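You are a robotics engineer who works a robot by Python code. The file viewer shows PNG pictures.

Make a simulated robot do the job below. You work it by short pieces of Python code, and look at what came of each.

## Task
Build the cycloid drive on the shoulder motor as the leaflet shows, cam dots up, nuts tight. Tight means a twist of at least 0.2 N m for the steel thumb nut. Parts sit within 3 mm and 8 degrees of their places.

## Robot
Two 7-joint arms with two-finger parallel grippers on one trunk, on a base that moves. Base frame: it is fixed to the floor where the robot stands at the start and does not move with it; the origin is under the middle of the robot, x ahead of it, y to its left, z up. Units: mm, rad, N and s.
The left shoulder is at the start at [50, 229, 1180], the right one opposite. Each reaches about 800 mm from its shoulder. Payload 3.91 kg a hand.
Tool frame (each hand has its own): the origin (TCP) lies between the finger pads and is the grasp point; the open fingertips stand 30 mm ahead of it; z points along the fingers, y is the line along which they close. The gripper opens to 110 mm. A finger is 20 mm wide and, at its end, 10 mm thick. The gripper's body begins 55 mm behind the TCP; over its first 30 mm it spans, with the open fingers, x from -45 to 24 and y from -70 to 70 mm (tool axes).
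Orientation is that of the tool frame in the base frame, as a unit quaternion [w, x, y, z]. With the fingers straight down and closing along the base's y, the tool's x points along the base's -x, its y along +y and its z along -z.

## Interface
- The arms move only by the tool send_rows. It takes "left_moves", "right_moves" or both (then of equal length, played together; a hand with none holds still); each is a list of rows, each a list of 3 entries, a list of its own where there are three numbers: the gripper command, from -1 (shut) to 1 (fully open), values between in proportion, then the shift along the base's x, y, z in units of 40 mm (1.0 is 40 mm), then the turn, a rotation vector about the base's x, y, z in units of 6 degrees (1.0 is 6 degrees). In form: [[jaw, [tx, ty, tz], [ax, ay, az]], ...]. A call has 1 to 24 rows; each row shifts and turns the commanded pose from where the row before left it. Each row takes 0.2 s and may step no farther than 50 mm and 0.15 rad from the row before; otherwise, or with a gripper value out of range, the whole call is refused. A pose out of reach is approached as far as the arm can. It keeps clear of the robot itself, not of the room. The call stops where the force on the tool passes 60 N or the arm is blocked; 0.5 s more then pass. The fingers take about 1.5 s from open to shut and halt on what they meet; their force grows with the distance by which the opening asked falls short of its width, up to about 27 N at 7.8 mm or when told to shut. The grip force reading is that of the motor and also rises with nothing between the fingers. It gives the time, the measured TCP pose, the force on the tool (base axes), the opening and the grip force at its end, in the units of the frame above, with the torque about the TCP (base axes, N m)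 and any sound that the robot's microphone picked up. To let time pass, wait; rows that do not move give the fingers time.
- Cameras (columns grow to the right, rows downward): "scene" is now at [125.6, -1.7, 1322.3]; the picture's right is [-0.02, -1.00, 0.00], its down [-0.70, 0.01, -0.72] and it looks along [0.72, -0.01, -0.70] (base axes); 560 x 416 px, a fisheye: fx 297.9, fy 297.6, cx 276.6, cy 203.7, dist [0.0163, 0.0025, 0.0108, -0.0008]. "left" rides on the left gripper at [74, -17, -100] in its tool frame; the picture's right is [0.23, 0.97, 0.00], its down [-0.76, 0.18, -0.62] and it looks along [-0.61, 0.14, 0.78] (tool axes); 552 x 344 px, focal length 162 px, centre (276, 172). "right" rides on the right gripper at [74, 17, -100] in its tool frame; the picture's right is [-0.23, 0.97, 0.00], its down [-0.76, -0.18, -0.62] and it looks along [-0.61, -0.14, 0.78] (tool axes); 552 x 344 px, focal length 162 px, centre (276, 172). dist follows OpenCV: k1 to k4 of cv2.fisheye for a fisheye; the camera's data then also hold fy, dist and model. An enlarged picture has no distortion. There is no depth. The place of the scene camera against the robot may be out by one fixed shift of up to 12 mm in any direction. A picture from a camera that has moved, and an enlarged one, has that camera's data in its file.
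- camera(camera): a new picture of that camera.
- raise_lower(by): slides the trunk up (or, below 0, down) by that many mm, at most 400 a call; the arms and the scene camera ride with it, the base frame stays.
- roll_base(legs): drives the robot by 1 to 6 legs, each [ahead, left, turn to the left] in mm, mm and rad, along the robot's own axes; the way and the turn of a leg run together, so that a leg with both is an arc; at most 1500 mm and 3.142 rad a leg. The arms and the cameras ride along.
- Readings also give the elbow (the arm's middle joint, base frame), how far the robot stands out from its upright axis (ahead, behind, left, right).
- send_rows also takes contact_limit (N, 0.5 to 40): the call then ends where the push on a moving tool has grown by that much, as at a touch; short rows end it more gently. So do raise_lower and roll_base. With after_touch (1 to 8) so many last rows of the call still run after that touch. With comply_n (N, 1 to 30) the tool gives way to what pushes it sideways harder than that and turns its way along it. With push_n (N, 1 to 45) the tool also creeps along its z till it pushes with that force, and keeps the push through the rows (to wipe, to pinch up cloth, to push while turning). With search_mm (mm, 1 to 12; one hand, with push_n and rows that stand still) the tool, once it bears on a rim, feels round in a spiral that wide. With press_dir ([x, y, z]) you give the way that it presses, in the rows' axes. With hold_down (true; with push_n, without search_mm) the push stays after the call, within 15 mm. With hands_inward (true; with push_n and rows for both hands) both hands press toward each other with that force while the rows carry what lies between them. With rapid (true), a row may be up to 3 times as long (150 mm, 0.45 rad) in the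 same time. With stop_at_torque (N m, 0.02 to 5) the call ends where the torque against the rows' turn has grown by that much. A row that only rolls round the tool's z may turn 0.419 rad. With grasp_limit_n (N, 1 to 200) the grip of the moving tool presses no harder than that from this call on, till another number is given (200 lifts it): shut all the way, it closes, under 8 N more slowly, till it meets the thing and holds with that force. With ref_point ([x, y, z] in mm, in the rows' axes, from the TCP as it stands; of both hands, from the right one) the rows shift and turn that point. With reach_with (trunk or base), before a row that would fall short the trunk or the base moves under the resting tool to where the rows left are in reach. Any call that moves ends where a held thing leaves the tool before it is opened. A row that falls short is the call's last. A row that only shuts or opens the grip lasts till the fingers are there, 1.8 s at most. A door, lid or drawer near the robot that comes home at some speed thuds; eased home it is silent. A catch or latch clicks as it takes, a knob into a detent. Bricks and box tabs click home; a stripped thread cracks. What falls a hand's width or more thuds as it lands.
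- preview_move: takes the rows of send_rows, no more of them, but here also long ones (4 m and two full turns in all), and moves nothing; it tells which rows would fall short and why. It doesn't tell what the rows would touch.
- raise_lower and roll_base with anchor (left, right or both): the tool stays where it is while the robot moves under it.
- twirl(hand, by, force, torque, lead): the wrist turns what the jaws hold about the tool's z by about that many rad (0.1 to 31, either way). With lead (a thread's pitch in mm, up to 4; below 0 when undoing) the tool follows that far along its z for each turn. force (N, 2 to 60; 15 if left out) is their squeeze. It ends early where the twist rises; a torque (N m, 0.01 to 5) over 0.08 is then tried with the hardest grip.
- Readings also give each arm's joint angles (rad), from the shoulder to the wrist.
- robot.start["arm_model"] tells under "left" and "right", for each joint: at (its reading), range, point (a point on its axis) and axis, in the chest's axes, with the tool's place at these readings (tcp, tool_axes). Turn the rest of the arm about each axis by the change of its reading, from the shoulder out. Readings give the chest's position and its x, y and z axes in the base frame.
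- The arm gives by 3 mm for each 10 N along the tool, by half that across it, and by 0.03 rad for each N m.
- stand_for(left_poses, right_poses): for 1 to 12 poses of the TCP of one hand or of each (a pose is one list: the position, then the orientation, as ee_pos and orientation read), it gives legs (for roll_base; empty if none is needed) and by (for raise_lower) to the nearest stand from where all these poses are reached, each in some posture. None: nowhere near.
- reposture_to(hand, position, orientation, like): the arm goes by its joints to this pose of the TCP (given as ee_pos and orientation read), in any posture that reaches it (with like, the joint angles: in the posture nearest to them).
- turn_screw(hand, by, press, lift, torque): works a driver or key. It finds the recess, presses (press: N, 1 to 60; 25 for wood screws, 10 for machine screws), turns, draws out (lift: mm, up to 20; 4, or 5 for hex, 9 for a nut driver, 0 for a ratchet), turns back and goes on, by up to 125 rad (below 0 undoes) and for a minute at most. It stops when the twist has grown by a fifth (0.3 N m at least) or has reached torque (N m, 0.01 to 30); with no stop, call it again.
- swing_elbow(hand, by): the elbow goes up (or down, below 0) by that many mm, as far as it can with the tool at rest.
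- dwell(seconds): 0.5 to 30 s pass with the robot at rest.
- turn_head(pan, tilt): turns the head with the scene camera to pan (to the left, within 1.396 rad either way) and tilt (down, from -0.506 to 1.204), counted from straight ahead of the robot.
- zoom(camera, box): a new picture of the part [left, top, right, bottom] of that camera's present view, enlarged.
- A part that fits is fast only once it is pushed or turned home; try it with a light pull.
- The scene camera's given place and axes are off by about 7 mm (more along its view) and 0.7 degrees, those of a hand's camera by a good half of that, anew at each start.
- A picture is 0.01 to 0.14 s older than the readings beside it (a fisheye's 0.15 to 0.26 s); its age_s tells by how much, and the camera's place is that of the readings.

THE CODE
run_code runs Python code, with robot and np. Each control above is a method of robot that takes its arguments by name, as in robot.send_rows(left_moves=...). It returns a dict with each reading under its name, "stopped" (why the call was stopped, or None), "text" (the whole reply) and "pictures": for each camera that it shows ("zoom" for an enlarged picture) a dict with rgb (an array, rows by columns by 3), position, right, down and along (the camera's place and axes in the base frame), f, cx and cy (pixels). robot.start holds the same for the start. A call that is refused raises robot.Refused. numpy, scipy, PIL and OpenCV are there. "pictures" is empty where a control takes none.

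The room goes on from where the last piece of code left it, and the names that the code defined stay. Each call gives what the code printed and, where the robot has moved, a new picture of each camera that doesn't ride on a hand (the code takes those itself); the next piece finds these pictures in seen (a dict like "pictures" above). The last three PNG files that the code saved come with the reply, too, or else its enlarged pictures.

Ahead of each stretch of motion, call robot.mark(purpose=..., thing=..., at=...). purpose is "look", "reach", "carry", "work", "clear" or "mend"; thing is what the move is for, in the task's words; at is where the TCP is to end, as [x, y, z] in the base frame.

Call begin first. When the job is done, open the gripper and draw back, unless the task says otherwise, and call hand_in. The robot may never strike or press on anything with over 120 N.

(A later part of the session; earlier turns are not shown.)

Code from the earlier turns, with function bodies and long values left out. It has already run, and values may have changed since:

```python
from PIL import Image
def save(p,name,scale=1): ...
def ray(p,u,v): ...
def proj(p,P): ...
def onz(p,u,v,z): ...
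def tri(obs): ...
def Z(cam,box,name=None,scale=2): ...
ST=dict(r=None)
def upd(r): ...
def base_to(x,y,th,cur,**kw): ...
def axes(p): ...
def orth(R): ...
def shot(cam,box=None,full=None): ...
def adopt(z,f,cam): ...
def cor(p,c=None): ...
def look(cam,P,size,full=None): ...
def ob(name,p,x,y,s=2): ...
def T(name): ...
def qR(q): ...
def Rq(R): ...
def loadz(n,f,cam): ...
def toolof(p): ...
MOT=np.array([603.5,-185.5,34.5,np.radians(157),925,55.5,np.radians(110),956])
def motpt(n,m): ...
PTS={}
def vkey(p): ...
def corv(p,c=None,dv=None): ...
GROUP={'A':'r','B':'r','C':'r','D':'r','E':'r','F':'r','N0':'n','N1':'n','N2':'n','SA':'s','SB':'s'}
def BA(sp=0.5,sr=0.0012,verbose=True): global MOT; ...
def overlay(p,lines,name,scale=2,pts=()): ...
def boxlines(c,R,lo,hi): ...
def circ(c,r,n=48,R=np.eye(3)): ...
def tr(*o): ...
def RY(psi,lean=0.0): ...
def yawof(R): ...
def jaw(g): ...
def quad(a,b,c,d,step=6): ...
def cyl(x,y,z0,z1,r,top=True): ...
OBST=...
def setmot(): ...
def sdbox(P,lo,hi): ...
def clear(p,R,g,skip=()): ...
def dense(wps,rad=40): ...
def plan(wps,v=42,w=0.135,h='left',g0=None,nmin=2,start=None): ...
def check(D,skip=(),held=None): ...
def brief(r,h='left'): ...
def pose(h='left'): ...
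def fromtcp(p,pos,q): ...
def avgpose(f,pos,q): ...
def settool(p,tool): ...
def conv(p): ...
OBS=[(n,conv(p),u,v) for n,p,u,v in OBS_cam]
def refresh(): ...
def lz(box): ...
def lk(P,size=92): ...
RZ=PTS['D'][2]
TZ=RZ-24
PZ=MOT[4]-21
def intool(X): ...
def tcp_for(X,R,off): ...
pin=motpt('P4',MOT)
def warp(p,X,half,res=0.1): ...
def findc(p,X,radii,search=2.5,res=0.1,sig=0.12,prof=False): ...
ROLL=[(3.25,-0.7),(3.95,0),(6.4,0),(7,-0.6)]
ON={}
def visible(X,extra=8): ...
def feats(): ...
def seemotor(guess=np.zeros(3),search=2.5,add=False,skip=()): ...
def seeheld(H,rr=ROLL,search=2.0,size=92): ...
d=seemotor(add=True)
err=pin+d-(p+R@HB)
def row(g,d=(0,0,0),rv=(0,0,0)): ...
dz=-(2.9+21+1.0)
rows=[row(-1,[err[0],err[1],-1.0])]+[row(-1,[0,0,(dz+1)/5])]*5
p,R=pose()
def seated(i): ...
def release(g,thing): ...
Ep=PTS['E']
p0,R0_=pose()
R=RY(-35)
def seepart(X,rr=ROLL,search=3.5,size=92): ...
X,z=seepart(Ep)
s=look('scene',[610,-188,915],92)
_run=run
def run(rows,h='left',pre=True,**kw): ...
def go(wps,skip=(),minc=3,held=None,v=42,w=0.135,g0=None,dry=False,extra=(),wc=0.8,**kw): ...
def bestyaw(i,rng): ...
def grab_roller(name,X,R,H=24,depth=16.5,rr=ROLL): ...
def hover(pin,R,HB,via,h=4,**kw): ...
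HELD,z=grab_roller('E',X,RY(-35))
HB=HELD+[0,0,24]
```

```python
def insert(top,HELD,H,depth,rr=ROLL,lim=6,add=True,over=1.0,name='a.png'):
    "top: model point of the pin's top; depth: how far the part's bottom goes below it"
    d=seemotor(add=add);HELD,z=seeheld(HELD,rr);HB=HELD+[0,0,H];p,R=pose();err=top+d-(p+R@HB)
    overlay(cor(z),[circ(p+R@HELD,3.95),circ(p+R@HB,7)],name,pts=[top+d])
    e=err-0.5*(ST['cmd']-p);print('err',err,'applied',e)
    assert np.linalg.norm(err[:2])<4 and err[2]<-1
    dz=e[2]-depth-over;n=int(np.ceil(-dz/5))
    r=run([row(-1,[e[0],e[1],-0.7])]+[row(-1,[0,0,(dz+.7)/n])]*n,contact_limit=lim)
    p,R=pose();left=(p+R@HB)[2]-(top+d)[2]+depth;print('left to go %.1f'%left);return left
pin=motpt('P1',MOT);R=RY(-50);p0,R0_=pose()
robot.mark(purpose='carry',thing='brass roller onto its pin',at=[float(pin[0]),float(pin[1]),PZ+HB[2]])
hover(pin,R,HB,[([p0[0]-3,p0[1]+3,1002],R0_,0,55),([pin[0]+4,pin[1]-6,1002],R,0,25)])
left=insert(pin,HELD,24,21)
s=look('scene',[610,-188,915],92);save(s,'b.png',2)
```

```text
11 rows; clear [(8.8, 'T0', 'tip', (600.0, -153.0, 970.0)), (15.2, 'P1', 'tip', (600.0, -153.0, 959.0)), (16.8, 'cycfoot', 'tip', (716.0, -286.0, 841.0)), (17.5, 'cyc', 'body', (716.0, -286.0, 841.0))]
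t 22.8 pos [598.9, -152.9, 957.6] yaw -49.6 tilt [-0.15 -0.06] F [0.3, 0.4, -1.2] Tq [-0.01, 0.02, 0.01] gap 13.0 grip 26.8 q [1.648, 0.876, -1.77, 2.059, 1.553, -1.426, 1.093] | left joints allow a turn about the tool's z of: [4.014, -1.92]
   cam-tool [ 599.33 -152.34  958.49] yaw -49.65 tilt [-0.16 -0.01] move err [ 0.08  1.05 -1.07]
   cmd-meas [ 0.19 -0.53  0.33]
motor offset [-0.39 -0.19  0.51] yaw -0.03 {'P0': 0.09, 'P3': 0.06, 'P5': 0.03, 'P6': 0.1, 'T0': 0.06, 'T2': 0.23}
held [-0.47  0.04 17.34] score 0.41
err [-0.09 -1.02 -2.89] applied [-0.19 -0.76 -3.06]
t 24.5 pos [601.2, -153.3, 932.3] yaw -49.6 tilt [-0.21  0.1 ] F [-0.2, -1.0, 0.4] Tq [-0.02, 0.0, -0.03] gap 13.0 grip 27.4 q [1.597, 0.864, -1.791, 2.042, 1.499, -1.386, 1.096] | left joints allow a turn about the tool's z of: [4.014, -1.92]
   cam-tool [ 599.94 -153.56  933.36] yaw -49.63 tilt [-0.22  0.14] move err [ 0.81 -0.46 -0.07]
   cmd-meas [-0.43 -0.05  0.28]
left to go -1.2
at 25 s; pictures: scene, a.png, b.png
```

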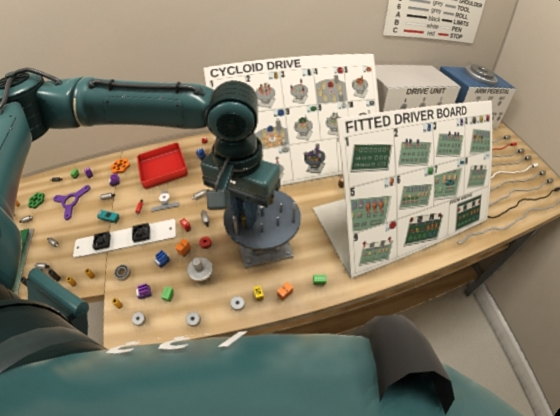

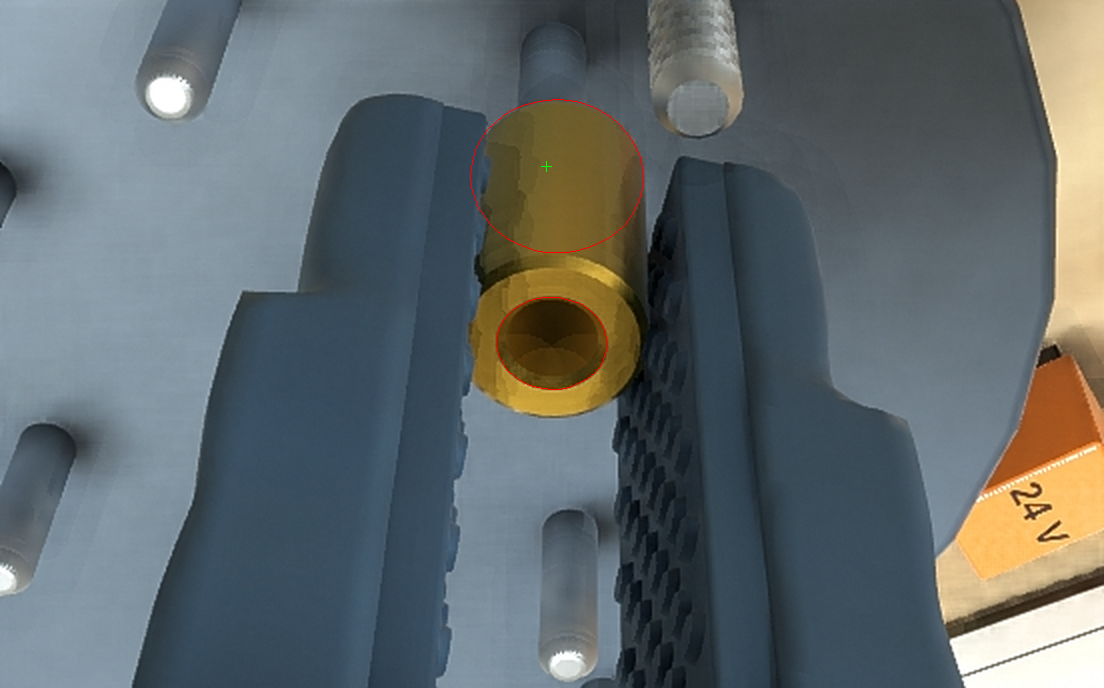

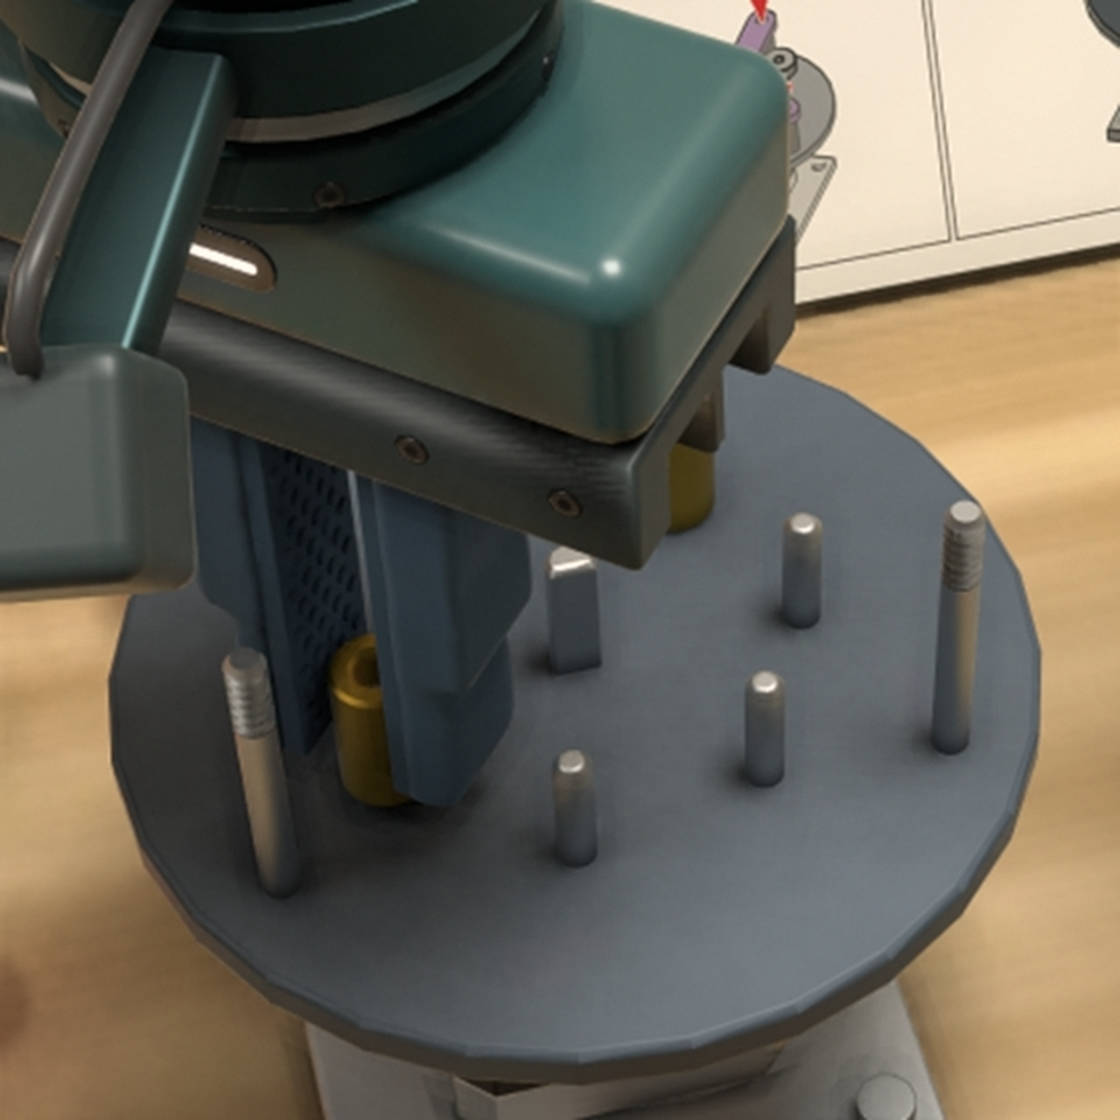

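```python
release(21,'brass roller');seated(1)
BA(sp=0.6,sr=0.0012,verbose=False);print(MOT,{n:PTS[n] for n in 'ABC'});RZ=PTS['A'][2]
p0,R0_=pose()
for n,psi in [('A',-20),('A',10),('B',-10),('C',-10)]:
    X=PTS[n];R=RY(psi)
    print(n,psi);go([(p0+[0,0,62],R0_,21,20),([X[0]+45,X[1]-120,975],R,28,70),([X[0],X[1],915],R,28,30),([X[0],X[1],RZ+42],R,28),([X[0],X[1],RZ+17],R,28)],skip=(n,'roll1'),dry=True)
```

```text
t 25.1 pos [601.2, -153.3, 932.5] yaw -49.6 tilt [-0.15 -0.06] F [0.1, -0.1, 0.4] Tq [0.02, 0.0, -0.02] gap 20.8 grip 0.1 q [1.597, 0.864, -1.791, 2.042, 1.499, -1.386, 1.096] | left_mean force: [0.09, -0.05, -0.12] | left joints allow a turn about the tool's z of: [4.014, -1.92]
   cam-tool [ 599.95 -153.59  933.53] yaw -49.64 tilt [-0.18  0.04] move err [ 0.   -0.03  0.17]
   cmd-meas [-0.3  -0.01  0.08]
[ 609.6  -188.06   35.87    2.75  913.94   58.92    1.92  944.28] {'A': array([584.51, 133.03, 823.91]), 'B': array([675.11, 188.85, 823.92]), 'C': array([671.15, 237.32, 823.9 ])}
A -20
12 rows; clear [(7.5, 'P0', 'tip', (600.0, -154.0, 934.0)), (9.4, 'T0', 'fing', (600.0, -154.0, 934.0)), (10.0, 'plate', 'tip', (600.0, -154.0, 934.0)), (11.5, 'P2', 'tip', (600.0, -154.0, 938.0))]
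left hand would fall short: row 9 (row 9: joint 4 at its end (1 is at the shoulder); short by 31.0 mm and 0.0 rad; another posture of the arm reaches the last pose; with reach_with the robot looks for a place from which the rows are in reach)
A 10
16 rows; clear [(7.5, 'P0', 'tip', (600.0, -154.0, 934.0)), (9.4, 'T0', 'fing', (600.0, -154.0, 934.0)), (10.0, 'plate', 'tip', (600.0, -154.0, 934.0)), (11.5, 'P2', 'tip', (600.0, -154.0, 938.0))]
left hand would fall short: row 13 (row 13: joint 4 at its end (1 is at the shoulder); short by 30.0 mm and 0.0 rad; another posture of the arm reaches the last pose; with reach_with the robot looks for a place from which the rows are in reach)
B -10
14 rows; clear [(7.5, 'P0', 'tip', (600.0, -154.0, 934.0)), (9.4, 'T0', 'fing', (600.0, -154.0, 934.0)), (10.0, 'plate', 'tip', (600.0, -154.0, 934.0)), (11.5, 'P2', 'tip', (600.0, -154.0, 938.0))]
every row is in reach
C -10
15 rows; clear [(7.5, 'P0', 'tip', (600.0, -154.0, 934.0)), (9.4, 'T0', 'fing', (600.0, -154.0, 934.0)), (10.0, 'plate', 'tip', (600.0, -154.0, 934.0)), (11.5, 'P2', 'tip', (600.0, -154.0, 938.0))]
every row is in reach
at 25 s; pictures: scene
```

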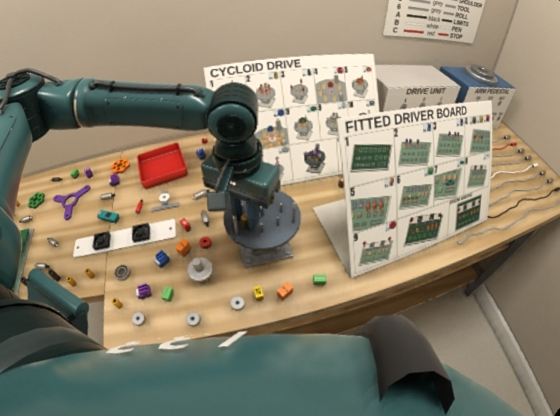

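```python
def reach_left(n,psi,skip,lift=62,H=24,rr=ROLL,via=None):
    X=PTS[n];R=RY(psi);p0,R0_=pose()
    robot.mark(purpose='reach',thing='brass roller' if H==24 else 'black spacer',at=[float(X[0]),float(X[1]),float(X[2]+17)])
    via=via or [([X[0]+5,X[1]-90,960],R,28,70)]
    go([(p0+[0,0,lift],R0_,21,20)]+via+[([X[0],X[1],X[2]+80],R,28,30),([X[0],X[1],X[2]+42],R,28)],skip=(n,)+skip)
    return seepart(X,rr)
X,z=reach_left('B',-15,('roll1',));overlay(cor(z),[circ(X,3.95),circ(X-[0,0,.6],7)],'a.png')
for n in 'ABC':
    if visible(PTS[n]):
        Y,zz=seepart(PTS[n]);OBS.append((n,zz,*proj(cor(zz),Y)))
save(ST['f'],'b.png',2)
bestyaw(0,range(-75,0,15));bestyaw(3,range(-105,15,15))
```

```text
13 rows; clear [(7.5, 'P0', 'tip', (600.0, -154.0, 934.0)), (9.4, 'T0', 'fing', (600.0, -154.0, 934.0)), (10.0, 'plate', 'tip', (600.0, -154.0, 934.0)), (11.5, 'P2', 'tip', (600.0, -154.0, 938.0))]
t 28.2 pos [674.6, 188.1, 864.9] yaw -15.2 tilt [0.14 0.21] F [0.1, -0.4, 0.0] Tq [-0.02, 0.02, 0.0] gap 28.3 grip 0.1 q [1.583, 2.014, -2.042, 2.157, 1.293, -1.196, 0.712] | left joints allow a turn about the tool's z of: [3.665, -2.269]
   cam-tool [674.65 188.19 865.56] yaw -15.21 tilt [0.16 0.19] move err [-0.7  -0.67 -0.29]
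   cmd-meas [0.28 0.46 0.26]
part [674.03 189.77 823.92] off [-1.08  0.92  0.  ] score 0.37
part [583.47 133.91 823.91] off [-1.04  0.88  0.  ] score 0.62
part [674.03 189.77 823.92] off [-1.08  0.92  0.  ] score 0.38
part [670.19 238.2  823.9 ] off [-0.96  0.88  0.  ] score 0.50
 P0 -75 [(1.9, 'roll1', 'tip'), (9.2, 'plate', 'tip'), (10.8, 'shaft', 'fing')]
 P0 -60 [(3.1, 'roll1', 'tip'), (9.2, 'plate', 'tip'), (15.3, 'shaft', 'tip')]
 P0 -45 [(3.8, 'roll1', 'tip'), (9.2, 'plate', 'tip'), (10.7, 'P6', 'tip')]
 P0 -30 [(2.2, 'roll1', 'tip'), (6.8, 'P6', 'tip'), (9.2, 'plate', 'tip')]
 P0 -15 [(2.4, 'roll1', 'tip'), (6.5, 'P6', 'tip'), (9.2, 'plate', 'tip')]
 P3 -105 [(-3.3, 'T1', 'fing'), (8.4, 'shaft', 'fing'), (9.2, 'plate', 'tip')]
 P3 -90 [(-1.7, 'T1', 'fing'), (9.2, 'plate', 'tip'), (9.3, 'shaft', 'fing')]
 P3 -75 [(3.9, 'T1', 'fing'), (7.7, 'roll4', 'tip'), (9.1, 'shaft', 'fing')]
 P3 -60 [(3.2, 'roll4', 'tip'), (8.1, 'T1', 'fing'), (8.2, 'shaft', 'fing')]
 P3 -45 [(1.5, 'roll4', 'tip'), (9.2, 'plate', 'tip'), (11.0, 'shaft', 'tip')]
 P3 -30 [(3.2, 'roll4', 'tip'), (9.2, 'plate', 'tip'), (13.2, 'P2', 'tip')]
 P3 -15 [(3.4, 'roll4', 'tip'), (8.5, 'P2', 'tip'), (9.2, 'plate', 'tip')]
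 P3 0 [(1.7, 'roll4', 'tip'), (5.0, 'P2', 'tip'), (8.7, 'T1', 'fing')]
at 28 s; pictures: scene, a.png, b.png
```

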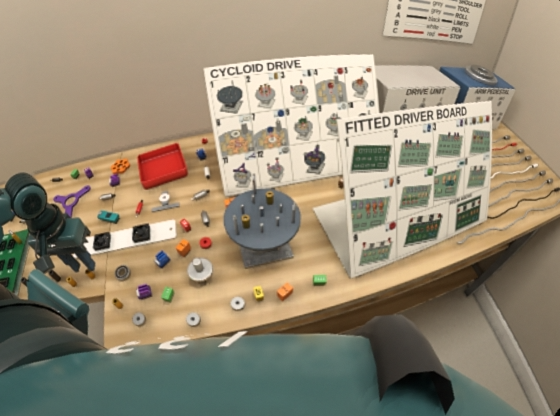

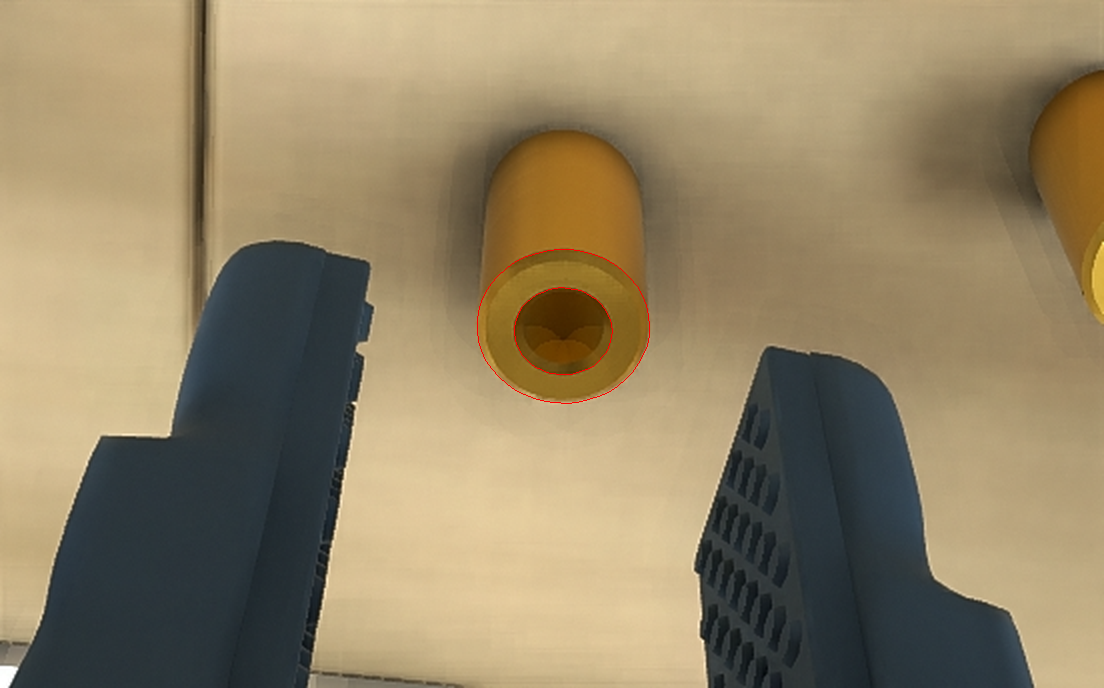

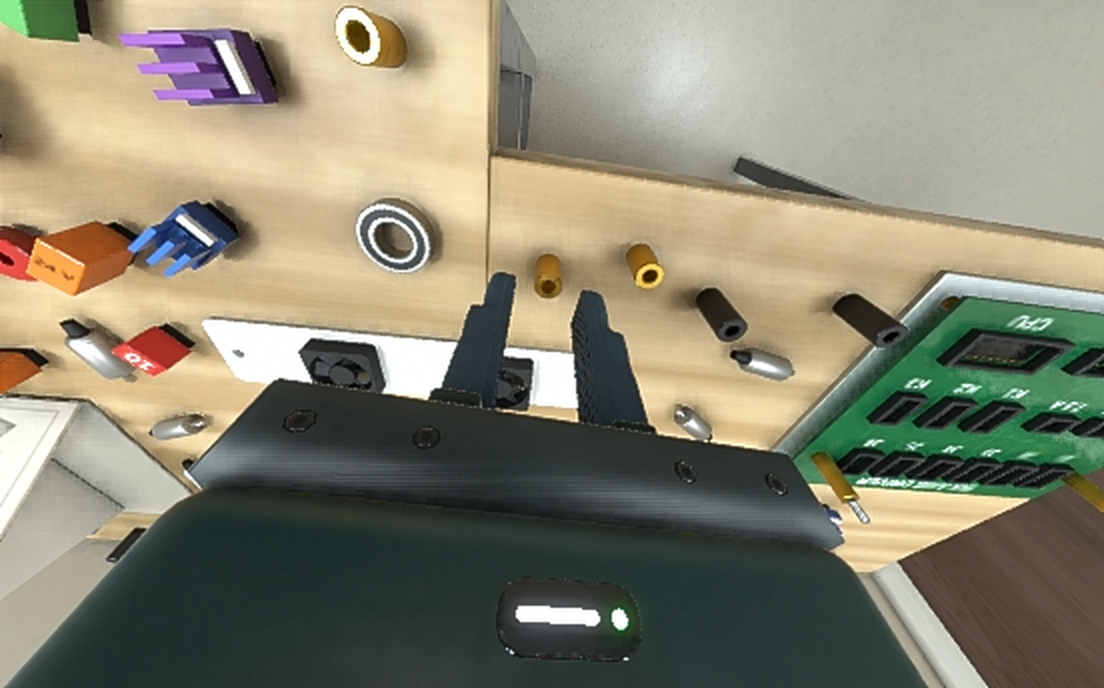

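```python
zb1=lz([20,240,112,297]);Image.fromarray(zb1['rgb'][::-1,::-1]).resize((1104,688),Image.LANCZOS).save('a.png')
zb2=lz([0,180,160,280]);Image.fromarray(zb2['rgb'][::-1,::-1]).resize((1104,688),Image.LANCZOS).save('b.png')
bear1=lk([655,118,808],70);save(bear1,'c.png',2)
print(onz(cor(ST['f']),113/2,558/2,TZ+32),onz(cor(ST['f']),140/2,532/2,TZ))
```

```text
[ 982.85 -297.8   831.68] [ 996.96 -311.97  799.68]
at 28 s; pictures: a.png, b.png, c.png
```

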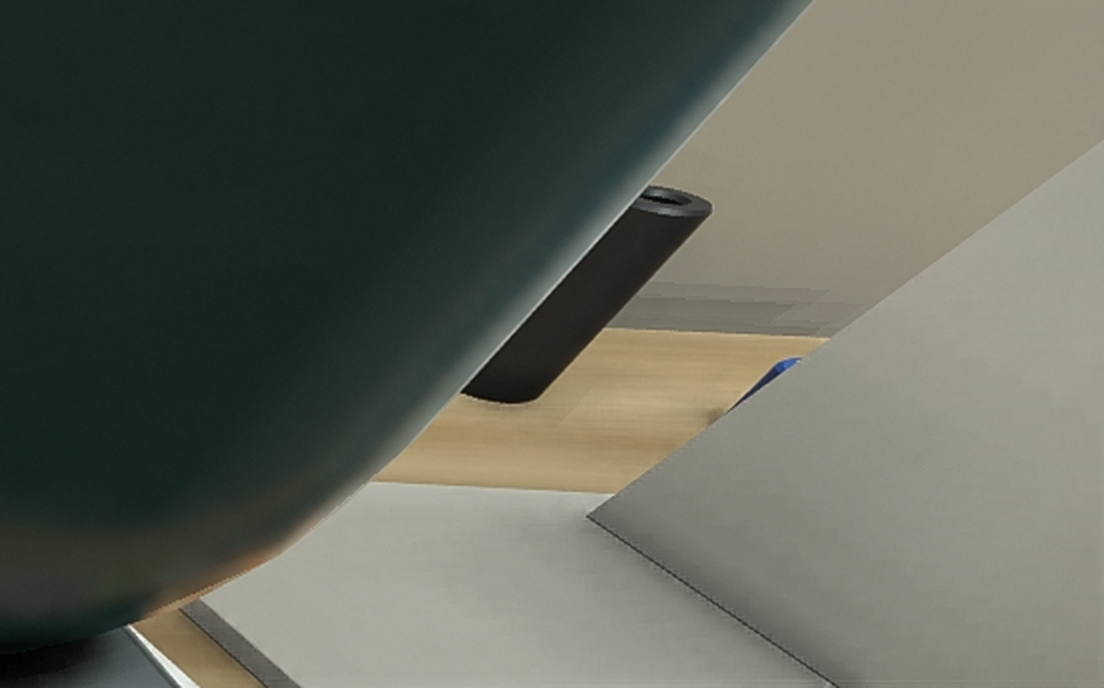

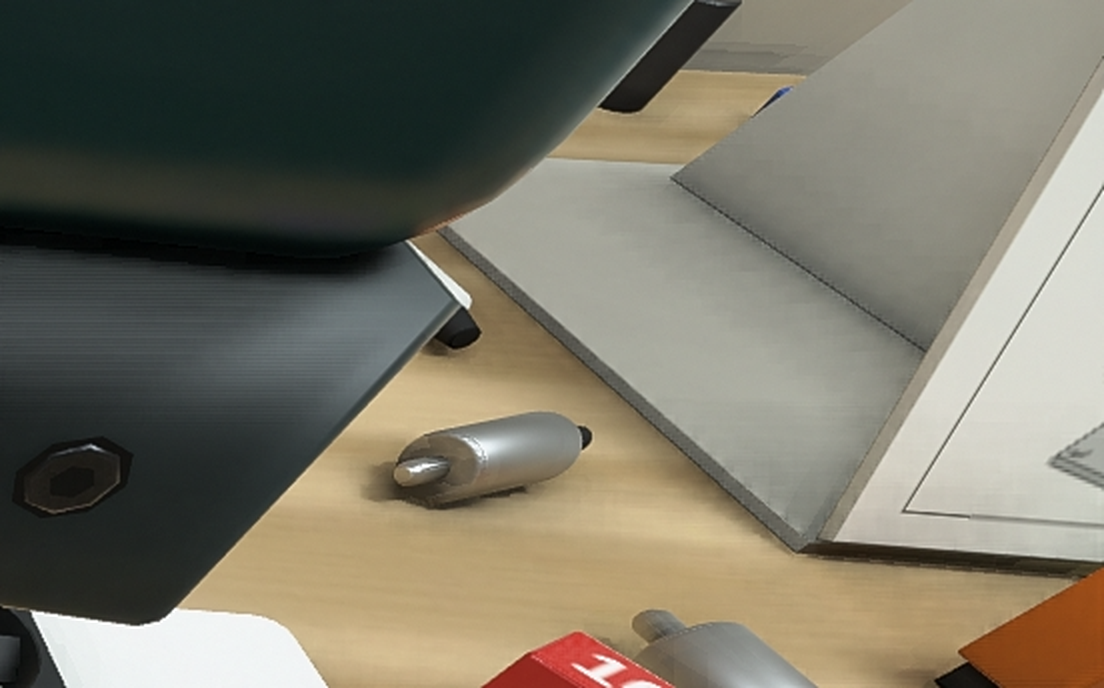

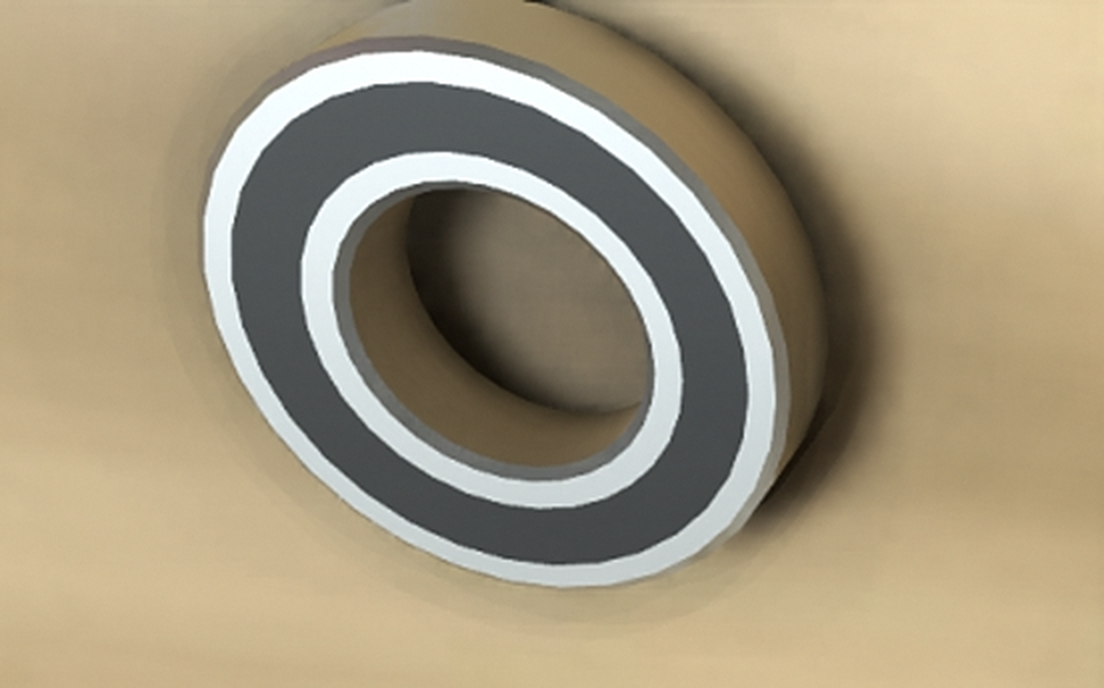

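```python
HELD,z=grab_roller('B',X,RY(-15));HB=HELD+[0,0,24]
def carry_roller(i,psi,HELD,H=24,rr=ROLL,via=None,zc=1002):
    pin=motpt('P%d'%i,MOT);R=RY(psi);p0,R0_=pose();HB=HELD+[0,0,H]
    robot.mark(purpose='carry',thing='brass roller onto its pin',at=[float(pin[0]),float(pin[1]),float(PZ+HB[2])])
    via=via or [(p0+[0,0,75],R0_,0,40),([690,30,zc-12],RY((psi+yawof(R0_))/2),0,70)]
    hover(pin,R,HB,via+[([pin[0]+3,pin[1]+8,zc],R,0,25)])
    return insert(pin,HELD,H,21,over=1.5)
left=carry_roller(0,-45,HELD)
s=look('scene',[610,-188,915],92);save(s,'b.png',2)
```

```text
3 rows; clear [(12.2, 'C', 'fing', (674.0, 190.0, 840.0)), (58.9, 'SB', 'fing', (674.0, 190.0, 840.0)), (71.3, 'A', 'fing', (674.0, 190.0, 840.0))]
t 30.0 pos [674.7, 190.2, 840.9] yaw -15.2 tilt [0.16 0.33] F [-0.2, -0.1, 2.0] Tq [0.0, -0.03, 0.03] gap 12.8 grip 26.6 q [1.56, 1.974, -2.115, 2.117, 1.258, -1.103, 0.735] | left joints allow a turn about the tool's z of: [3.665, -2.618]
   cam-tool [675.15 190.34 841.36] yaw -15.19 tilt [0.17 0.32] move err [1.26 0.8  1.07]
   cmd-meas [-0.69 -0.24 -0.57]
held [ 0.25  0.05 17.44] score 0.33
15 rows; clear [(14.6, 'roll1', 'tip', (577.0, -174.0, 959.0)), (15.4, 'P0', 'tip', (577.0, -174.0, 959.0)), (17.3, 'T0', 'fing', (577.0, -174.0, 959.0)), (17.8, 'C', 'fing', (675.0, 190.0, 841.0))]
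t 33.4 pos [576.5, -174.5, 957.8] yaw -44.6 tilt [-0.45 -0.19] F [-0.5, 0.3, 0.7] Tq [-0.02, 0.01, -0.03] gap 12.8 grip 27.3 q [1.642, 0.785, -1.752, 2.046, 1.562, -1.424, 1.26] | left joints allow a turn about the tool's z of: [4.189, -1.745]
   cam-tool [ 577.1  -174.26  959.05] yaw -44.58 tilt [-0.39 -0.15] move err [-0.08  0.05 -0.79]
   cmd-meas [-0.43 -0.2   0.15]
motor offset [ 0.88 -0.55  0.46] yaw -0.04 {'R1': 0.39, 'P2': 0.68, 'R4': 0.12, 'T0': 0.05, 'T2': 0.05}
held [ 0.23  0.05 17.44] score 0.40
err [ 0.68 -0.65 -3.21] applied [ 0.89 -0.55 -3.29]
t 35.1 pos [577.1, -174.2, 932.6] yaw -44.6 tilt [-0.3  -0.13] F [3.0, -2.1, 1.7] Tq [-0.04, -0.15, -0.02] gap 12.8 grip 27.3 q [1.592, 0.777, -1.778, 2.033, 1.499, -1.386, 1.265] | left joints allow a turn about the tool's z of: [4.189, -1.745]
   cam-tool [ 576.68 -174.1   933.58] yaw -44.54 tilt [-0.32 -0.22] move err [-1.31  0.71  0.32]
   cmd-meas [ 0.88 -0.91 -0.17]
left to go -1.3
at 35 s; pictures: scene, a.png, b.png
```

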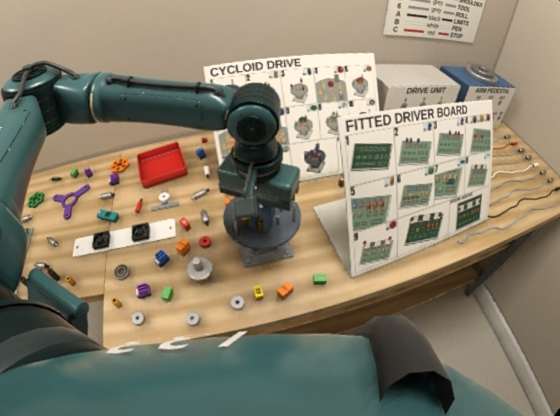

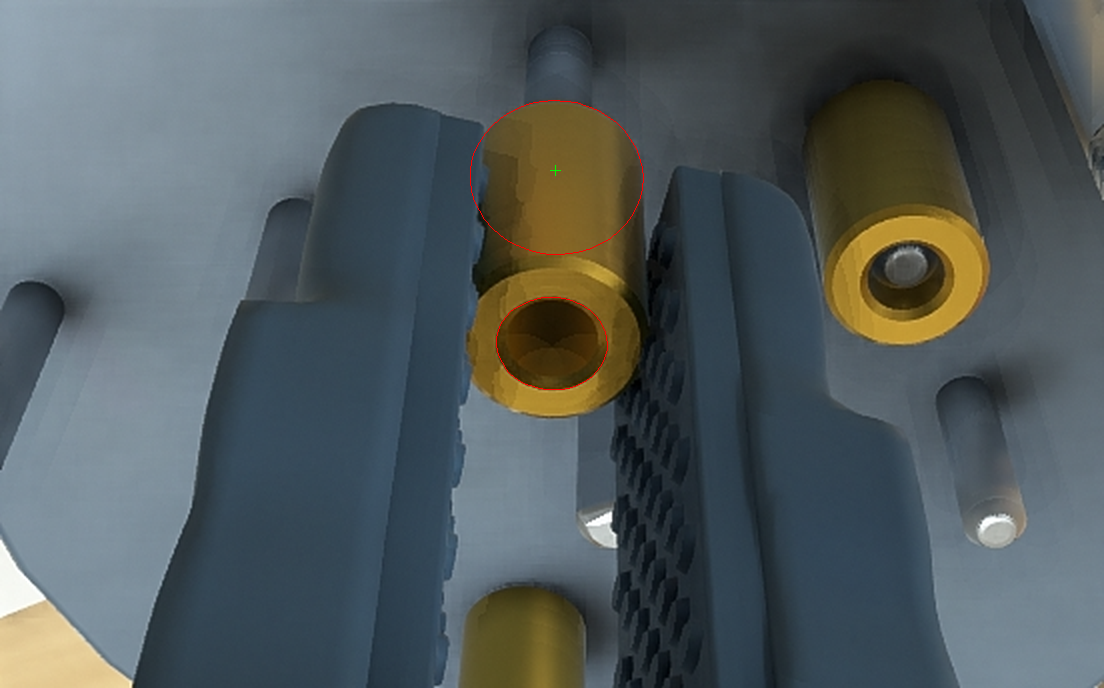

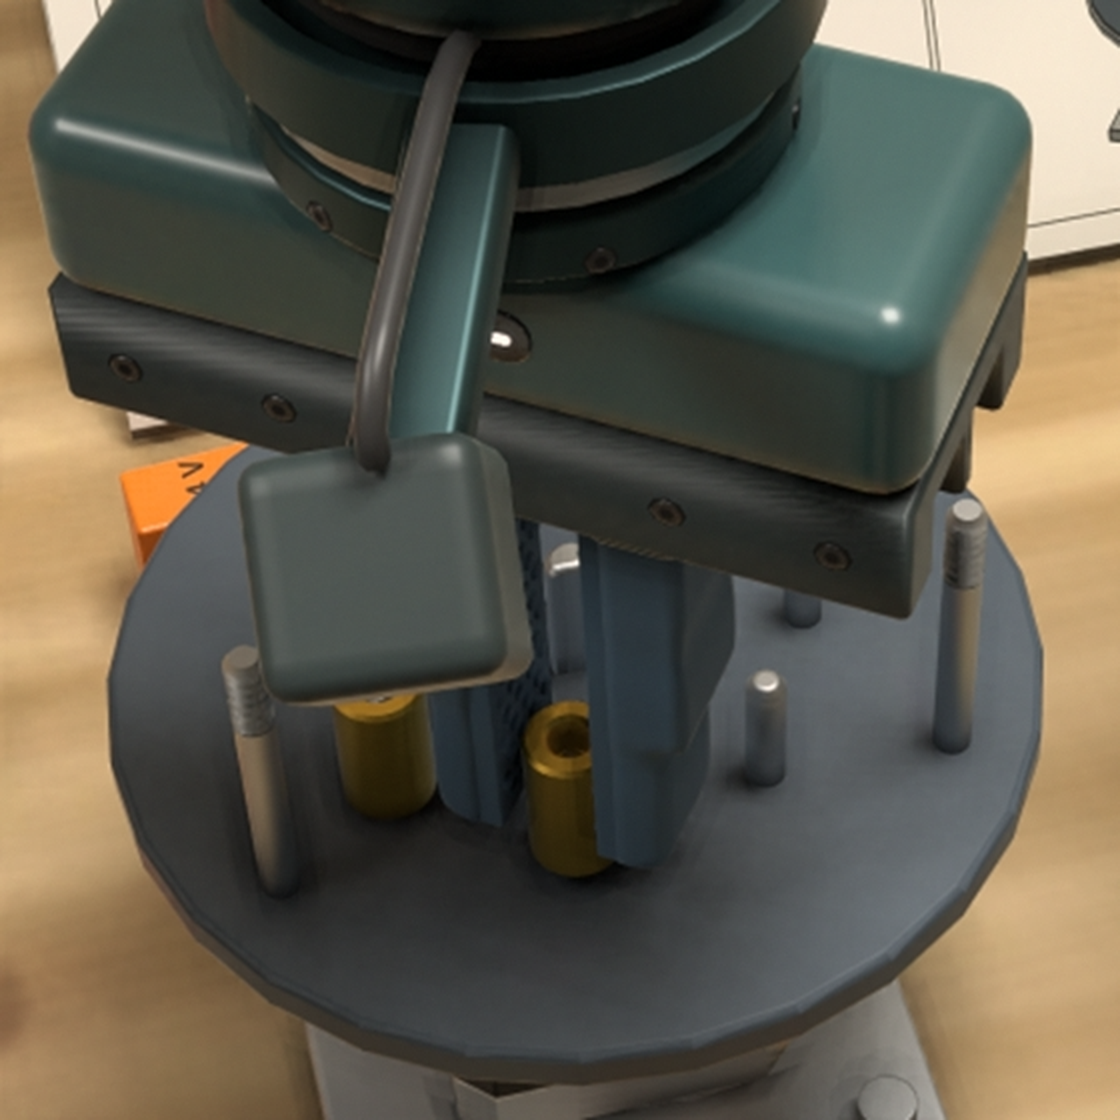

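```python
release(21,'brass roller');seated(0)
def rfeat():
    for i in ON:
        X=motpt('P%d'%i,MOT)+[0,0,3]
        if visible(X):
            z=lk(X);Y,s=findc(cor(z),X,ROLL)
            if s>0.25: OBS.append(('R%d'%i,z,*proj(cor(z),Y)));GROUP['R%d'%i]='R';PTS.setdefault('R%d'%i,X)
d=seemotor(add=True);rfeat();print('pin in tool',intool(motpt('P0',MOT)+d),HELD)
X,z=reach_left('C',-15,('roll0',));overlay(cor(z),[circ(X,3.95),circ(X-[0,0,.6],7)],'a.png')
for n,rr in [('A',ROLL),('C',ROLL)]:
    if visible(PTS[n]):
        Y,zz=seepart(PTS[n],rr);OBS.append((n,zz,*proj(cor(zz),Y)))
zb3=lz([10,215,122,285]);Image.fromarray(zb3['rgb'][::-1,::-1]).resize((1104,688),Image.LANCZOS).save('b.png')
```

```text
t 36.3 pos [576.7, -174.0, 932.2] yaw -44.5 tilt [-0.28 -0.38] F [-0.1, -0.3, -0.1] Tq [0.0, 0.04, -0.01] gap 20.7 grip 0.1 q [1.59, 0.777, -1.778, 2.035, 1.499, -1.386, 1.267] | left_mean force: [0.42, -0.23, 0.54] | left joints allow a turn about the tool's z of: [4.189, -1.745]
   cam-tool [ 576.3  -173.86  933.24] yaw -44.52 tilt [-0.29 -0.36] move err [-0.38  0.24 -0.33]
   cmd-meas [ 0.88 -0.81  0.12]
motor offset [-0.8   0.24  0.24] yaw -0.41 {'R0': 0.09, 'T0': 0.09}
pin in tool [ 0.33 -0.41 19.06] [ 0.25  0.05 17.44]
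15 rows; clear [(3.7, 'roll1', 'tip', (577.0, -175.0, 933.0)), (9.7, 'plate', 'tip', (577.0, -175.0, 933.0)), (10.0, 'P6', 'tip', (577.0, -175.0, 933.0)), (12.7, 'T0', 'fing', (577.0, -174.0, 938.0))]
t 39.8 pos [672.1, 236.8, 864.8] yaw -15.3 tilt [-0.21  0.14] F [0.0, 0.0, 0.8] Tq [-0.01, -0.01, 0.03] gap 29.1 grip 0.0 q [1.634, 2.173, -2.039, 2.115, 1.316, -1.243, 0.51] | left joints allow a turn about the tool's z of: [3.491, -2.793]
   cam-tool [671.77 236.78 865.65] yaw -15.22 tilt [-0.18  0.14] move err [ 1.32 -1.18 -0.16]
   cmd-meas [-0.31  0.26  0.2 ]
part [670.83 236.84 823.9 ] off [-0.32 -0.48  0.  ] score 0.38
part [583.71 132.39 823.91] off [-0.8  -0.64  0.  ] score 0.63
part [670.83 236.84 823.9 ] off [-0.32 -0.48  0.  ] score 0.37
at 40 s; pictures: scene, a.png, b.png
```

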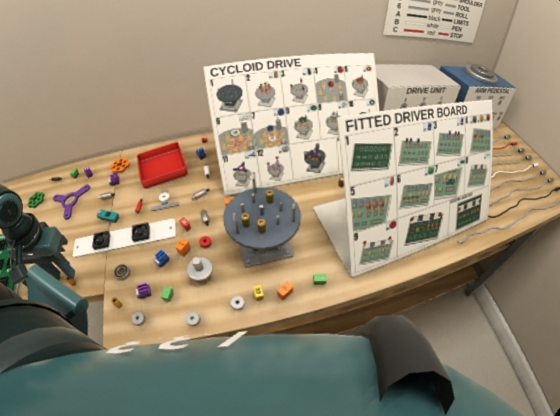

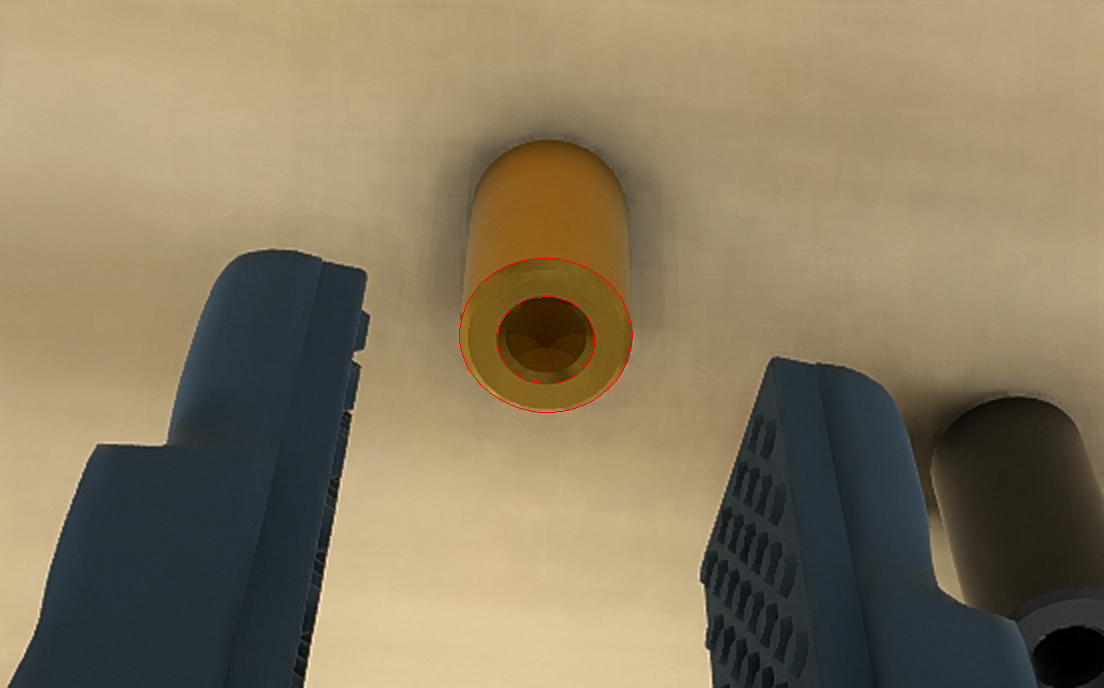

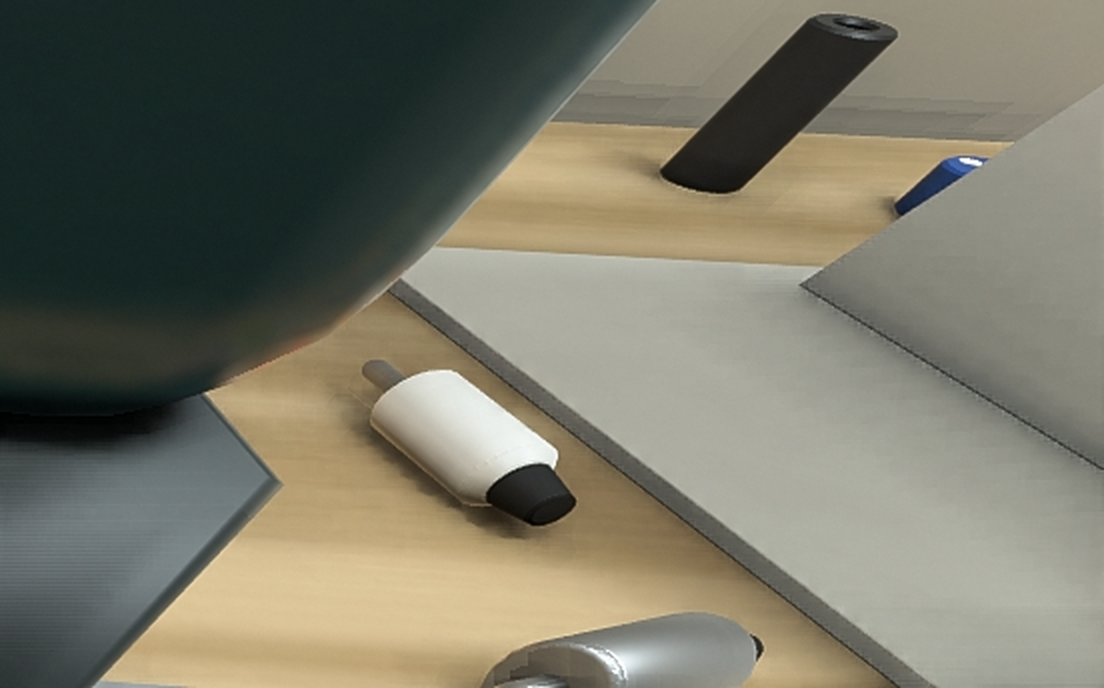

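```python
def un(p,x,y): return (1104-x)/2,(688-y)/2   # coordinates read off a picture shown upside down
print('spacer top',onz(cor(zb3),*un(zb3,850,24),TZ+32),'base',onz(cor(zb3),*un(zb3,704,176),TZ),'cam',onz(cor(zb3),*un(zb3,968,162),TZ+10))
print('foot rear',onz(cor(zb3),*un(zb3,600,257),TZ+4),'strut end',onz(cor(zb3),*un(zb3,802,286),TZ+4),'table back',onz(cor(zb3),*un(zb3,600,123),TZ),onz(cor(zb3),*un(zb3,950,140),TZ))
HELD,z=grab_roller('C',X,RY(-15));HB=HELD+[0,0,24]
left=carry_roller(3,-66,HELD)
s=look('scene',[610,-188,915],92);save(s,'b.png',2)
```

```text
spacer top [ 993.74 -308.    831.68] base [ 993.8  -309.68  799.68] cam [ 974.21 -343.02  809.68]
foot rear [ 944.28 -235.93  803.68] strut end [ 929.04 -267.12  803.68] table back [1025.96 -312.06  799.68] [1011.64 -389.5   799.68]
3 rows; clear [(15.1, 'SB', 'fing', (671.0, 237.0, 840.0)), (94.5, 'SA', 'body', (671.0, 237.0, 840.0)), (97.6, 'A', 'fing', (671.0, 237.0, 840.0))]
t 41.5 pos [670.6, 236.1, 840.7] yaw -15.2 tilt [ 0.34 -0.05] F [0.2, -0.7, -0.5] Tq [0.02, -0.01, 0.0] gap 12.8 grip 26.9 q [1.63, 2.14, -2.128, 2.084, 1.274, -1.148, 0.532] | left joints allow a turn about the tool's z of: [3.491, -2.793]
   cam-tool [670.49 236.42 841.28] yaw -15.24 tilt [ 0.31 -0.02] move err [-0.5  -0.29  0.98]
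   cmd-meas [ 0.14  0.38 -0.55]
held [-0.25  0.11 17.38] score 0.34
16 rows; clear [(8.0, 'T1', 'tip', (645.0, -186.0, 971.0)), (13.9, 'roll4', 'tip', (645.0, -186.0, 959.0)), (15.3, 'P3', 'tip', (645.0, -186.0, 959.0)), (22.2, 'SB', 'fing', (671.0, 237.0, 841.0))]
t 45.1 pos [645.1, -187.6, 958.6] yaw -65.9 tilt [0.03 0.25] F [0.3, 0.5, -0.1] Tq [-0.02, -0.03, -0.04] gap 12.8 grip 27.2 q [1.634, 0.801, -1.737, 1.833, 1.583, -1.447, 0.656] | left joints allow a turn about the tool's z of: [3.665, -2.269]
   cam-tool [ 644.83 -187.39  959.45] yaw -65.93 tilt [0.04 0.24] move err [-0.28 -1.16 -0.3 ]
   cmd-meas [ 0.29  1.08 -0.17]
motor offset [ 0.48 -0.26 -0.22] yaw 0.00 {'R0': 0.25, 'R1': 0.12, 'P2': 0.02, 'P5': 0.06, 'P6': 0.02, 'T0': 0.19, 'T2': 0.11}
held [-0.28  0.12 17.38] score 0.40
err [ 0.82  1.05 -4.35] applied [ 0.68  0.51 -4.27]
t 46.9 pos [646.5, -187.1, 934.4] yaw -65.9 tilt [ 0.19 -0.12] F [0.9, -3.0, -0.1] Tq [-0.1, -0.08, -0.03] gap 12.8 grip 27.1 q [1.585, 0.803, -1.754, 1.826, 1.532, -1.398, 0.656] | left joints allow a turn about the tool's z of: [3.665, -2.269]
   cam-tool [ 645.71 -187.16  934.86] yaw -65.91 tilt [ 0.16 -0.12] move err [ 0.21 -0.29  2.17]
   cmd-meas [ 0.08  1.37 -2.34]
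left to go 0.8
at 47 s; pictures: scene, a.png, b.png
```

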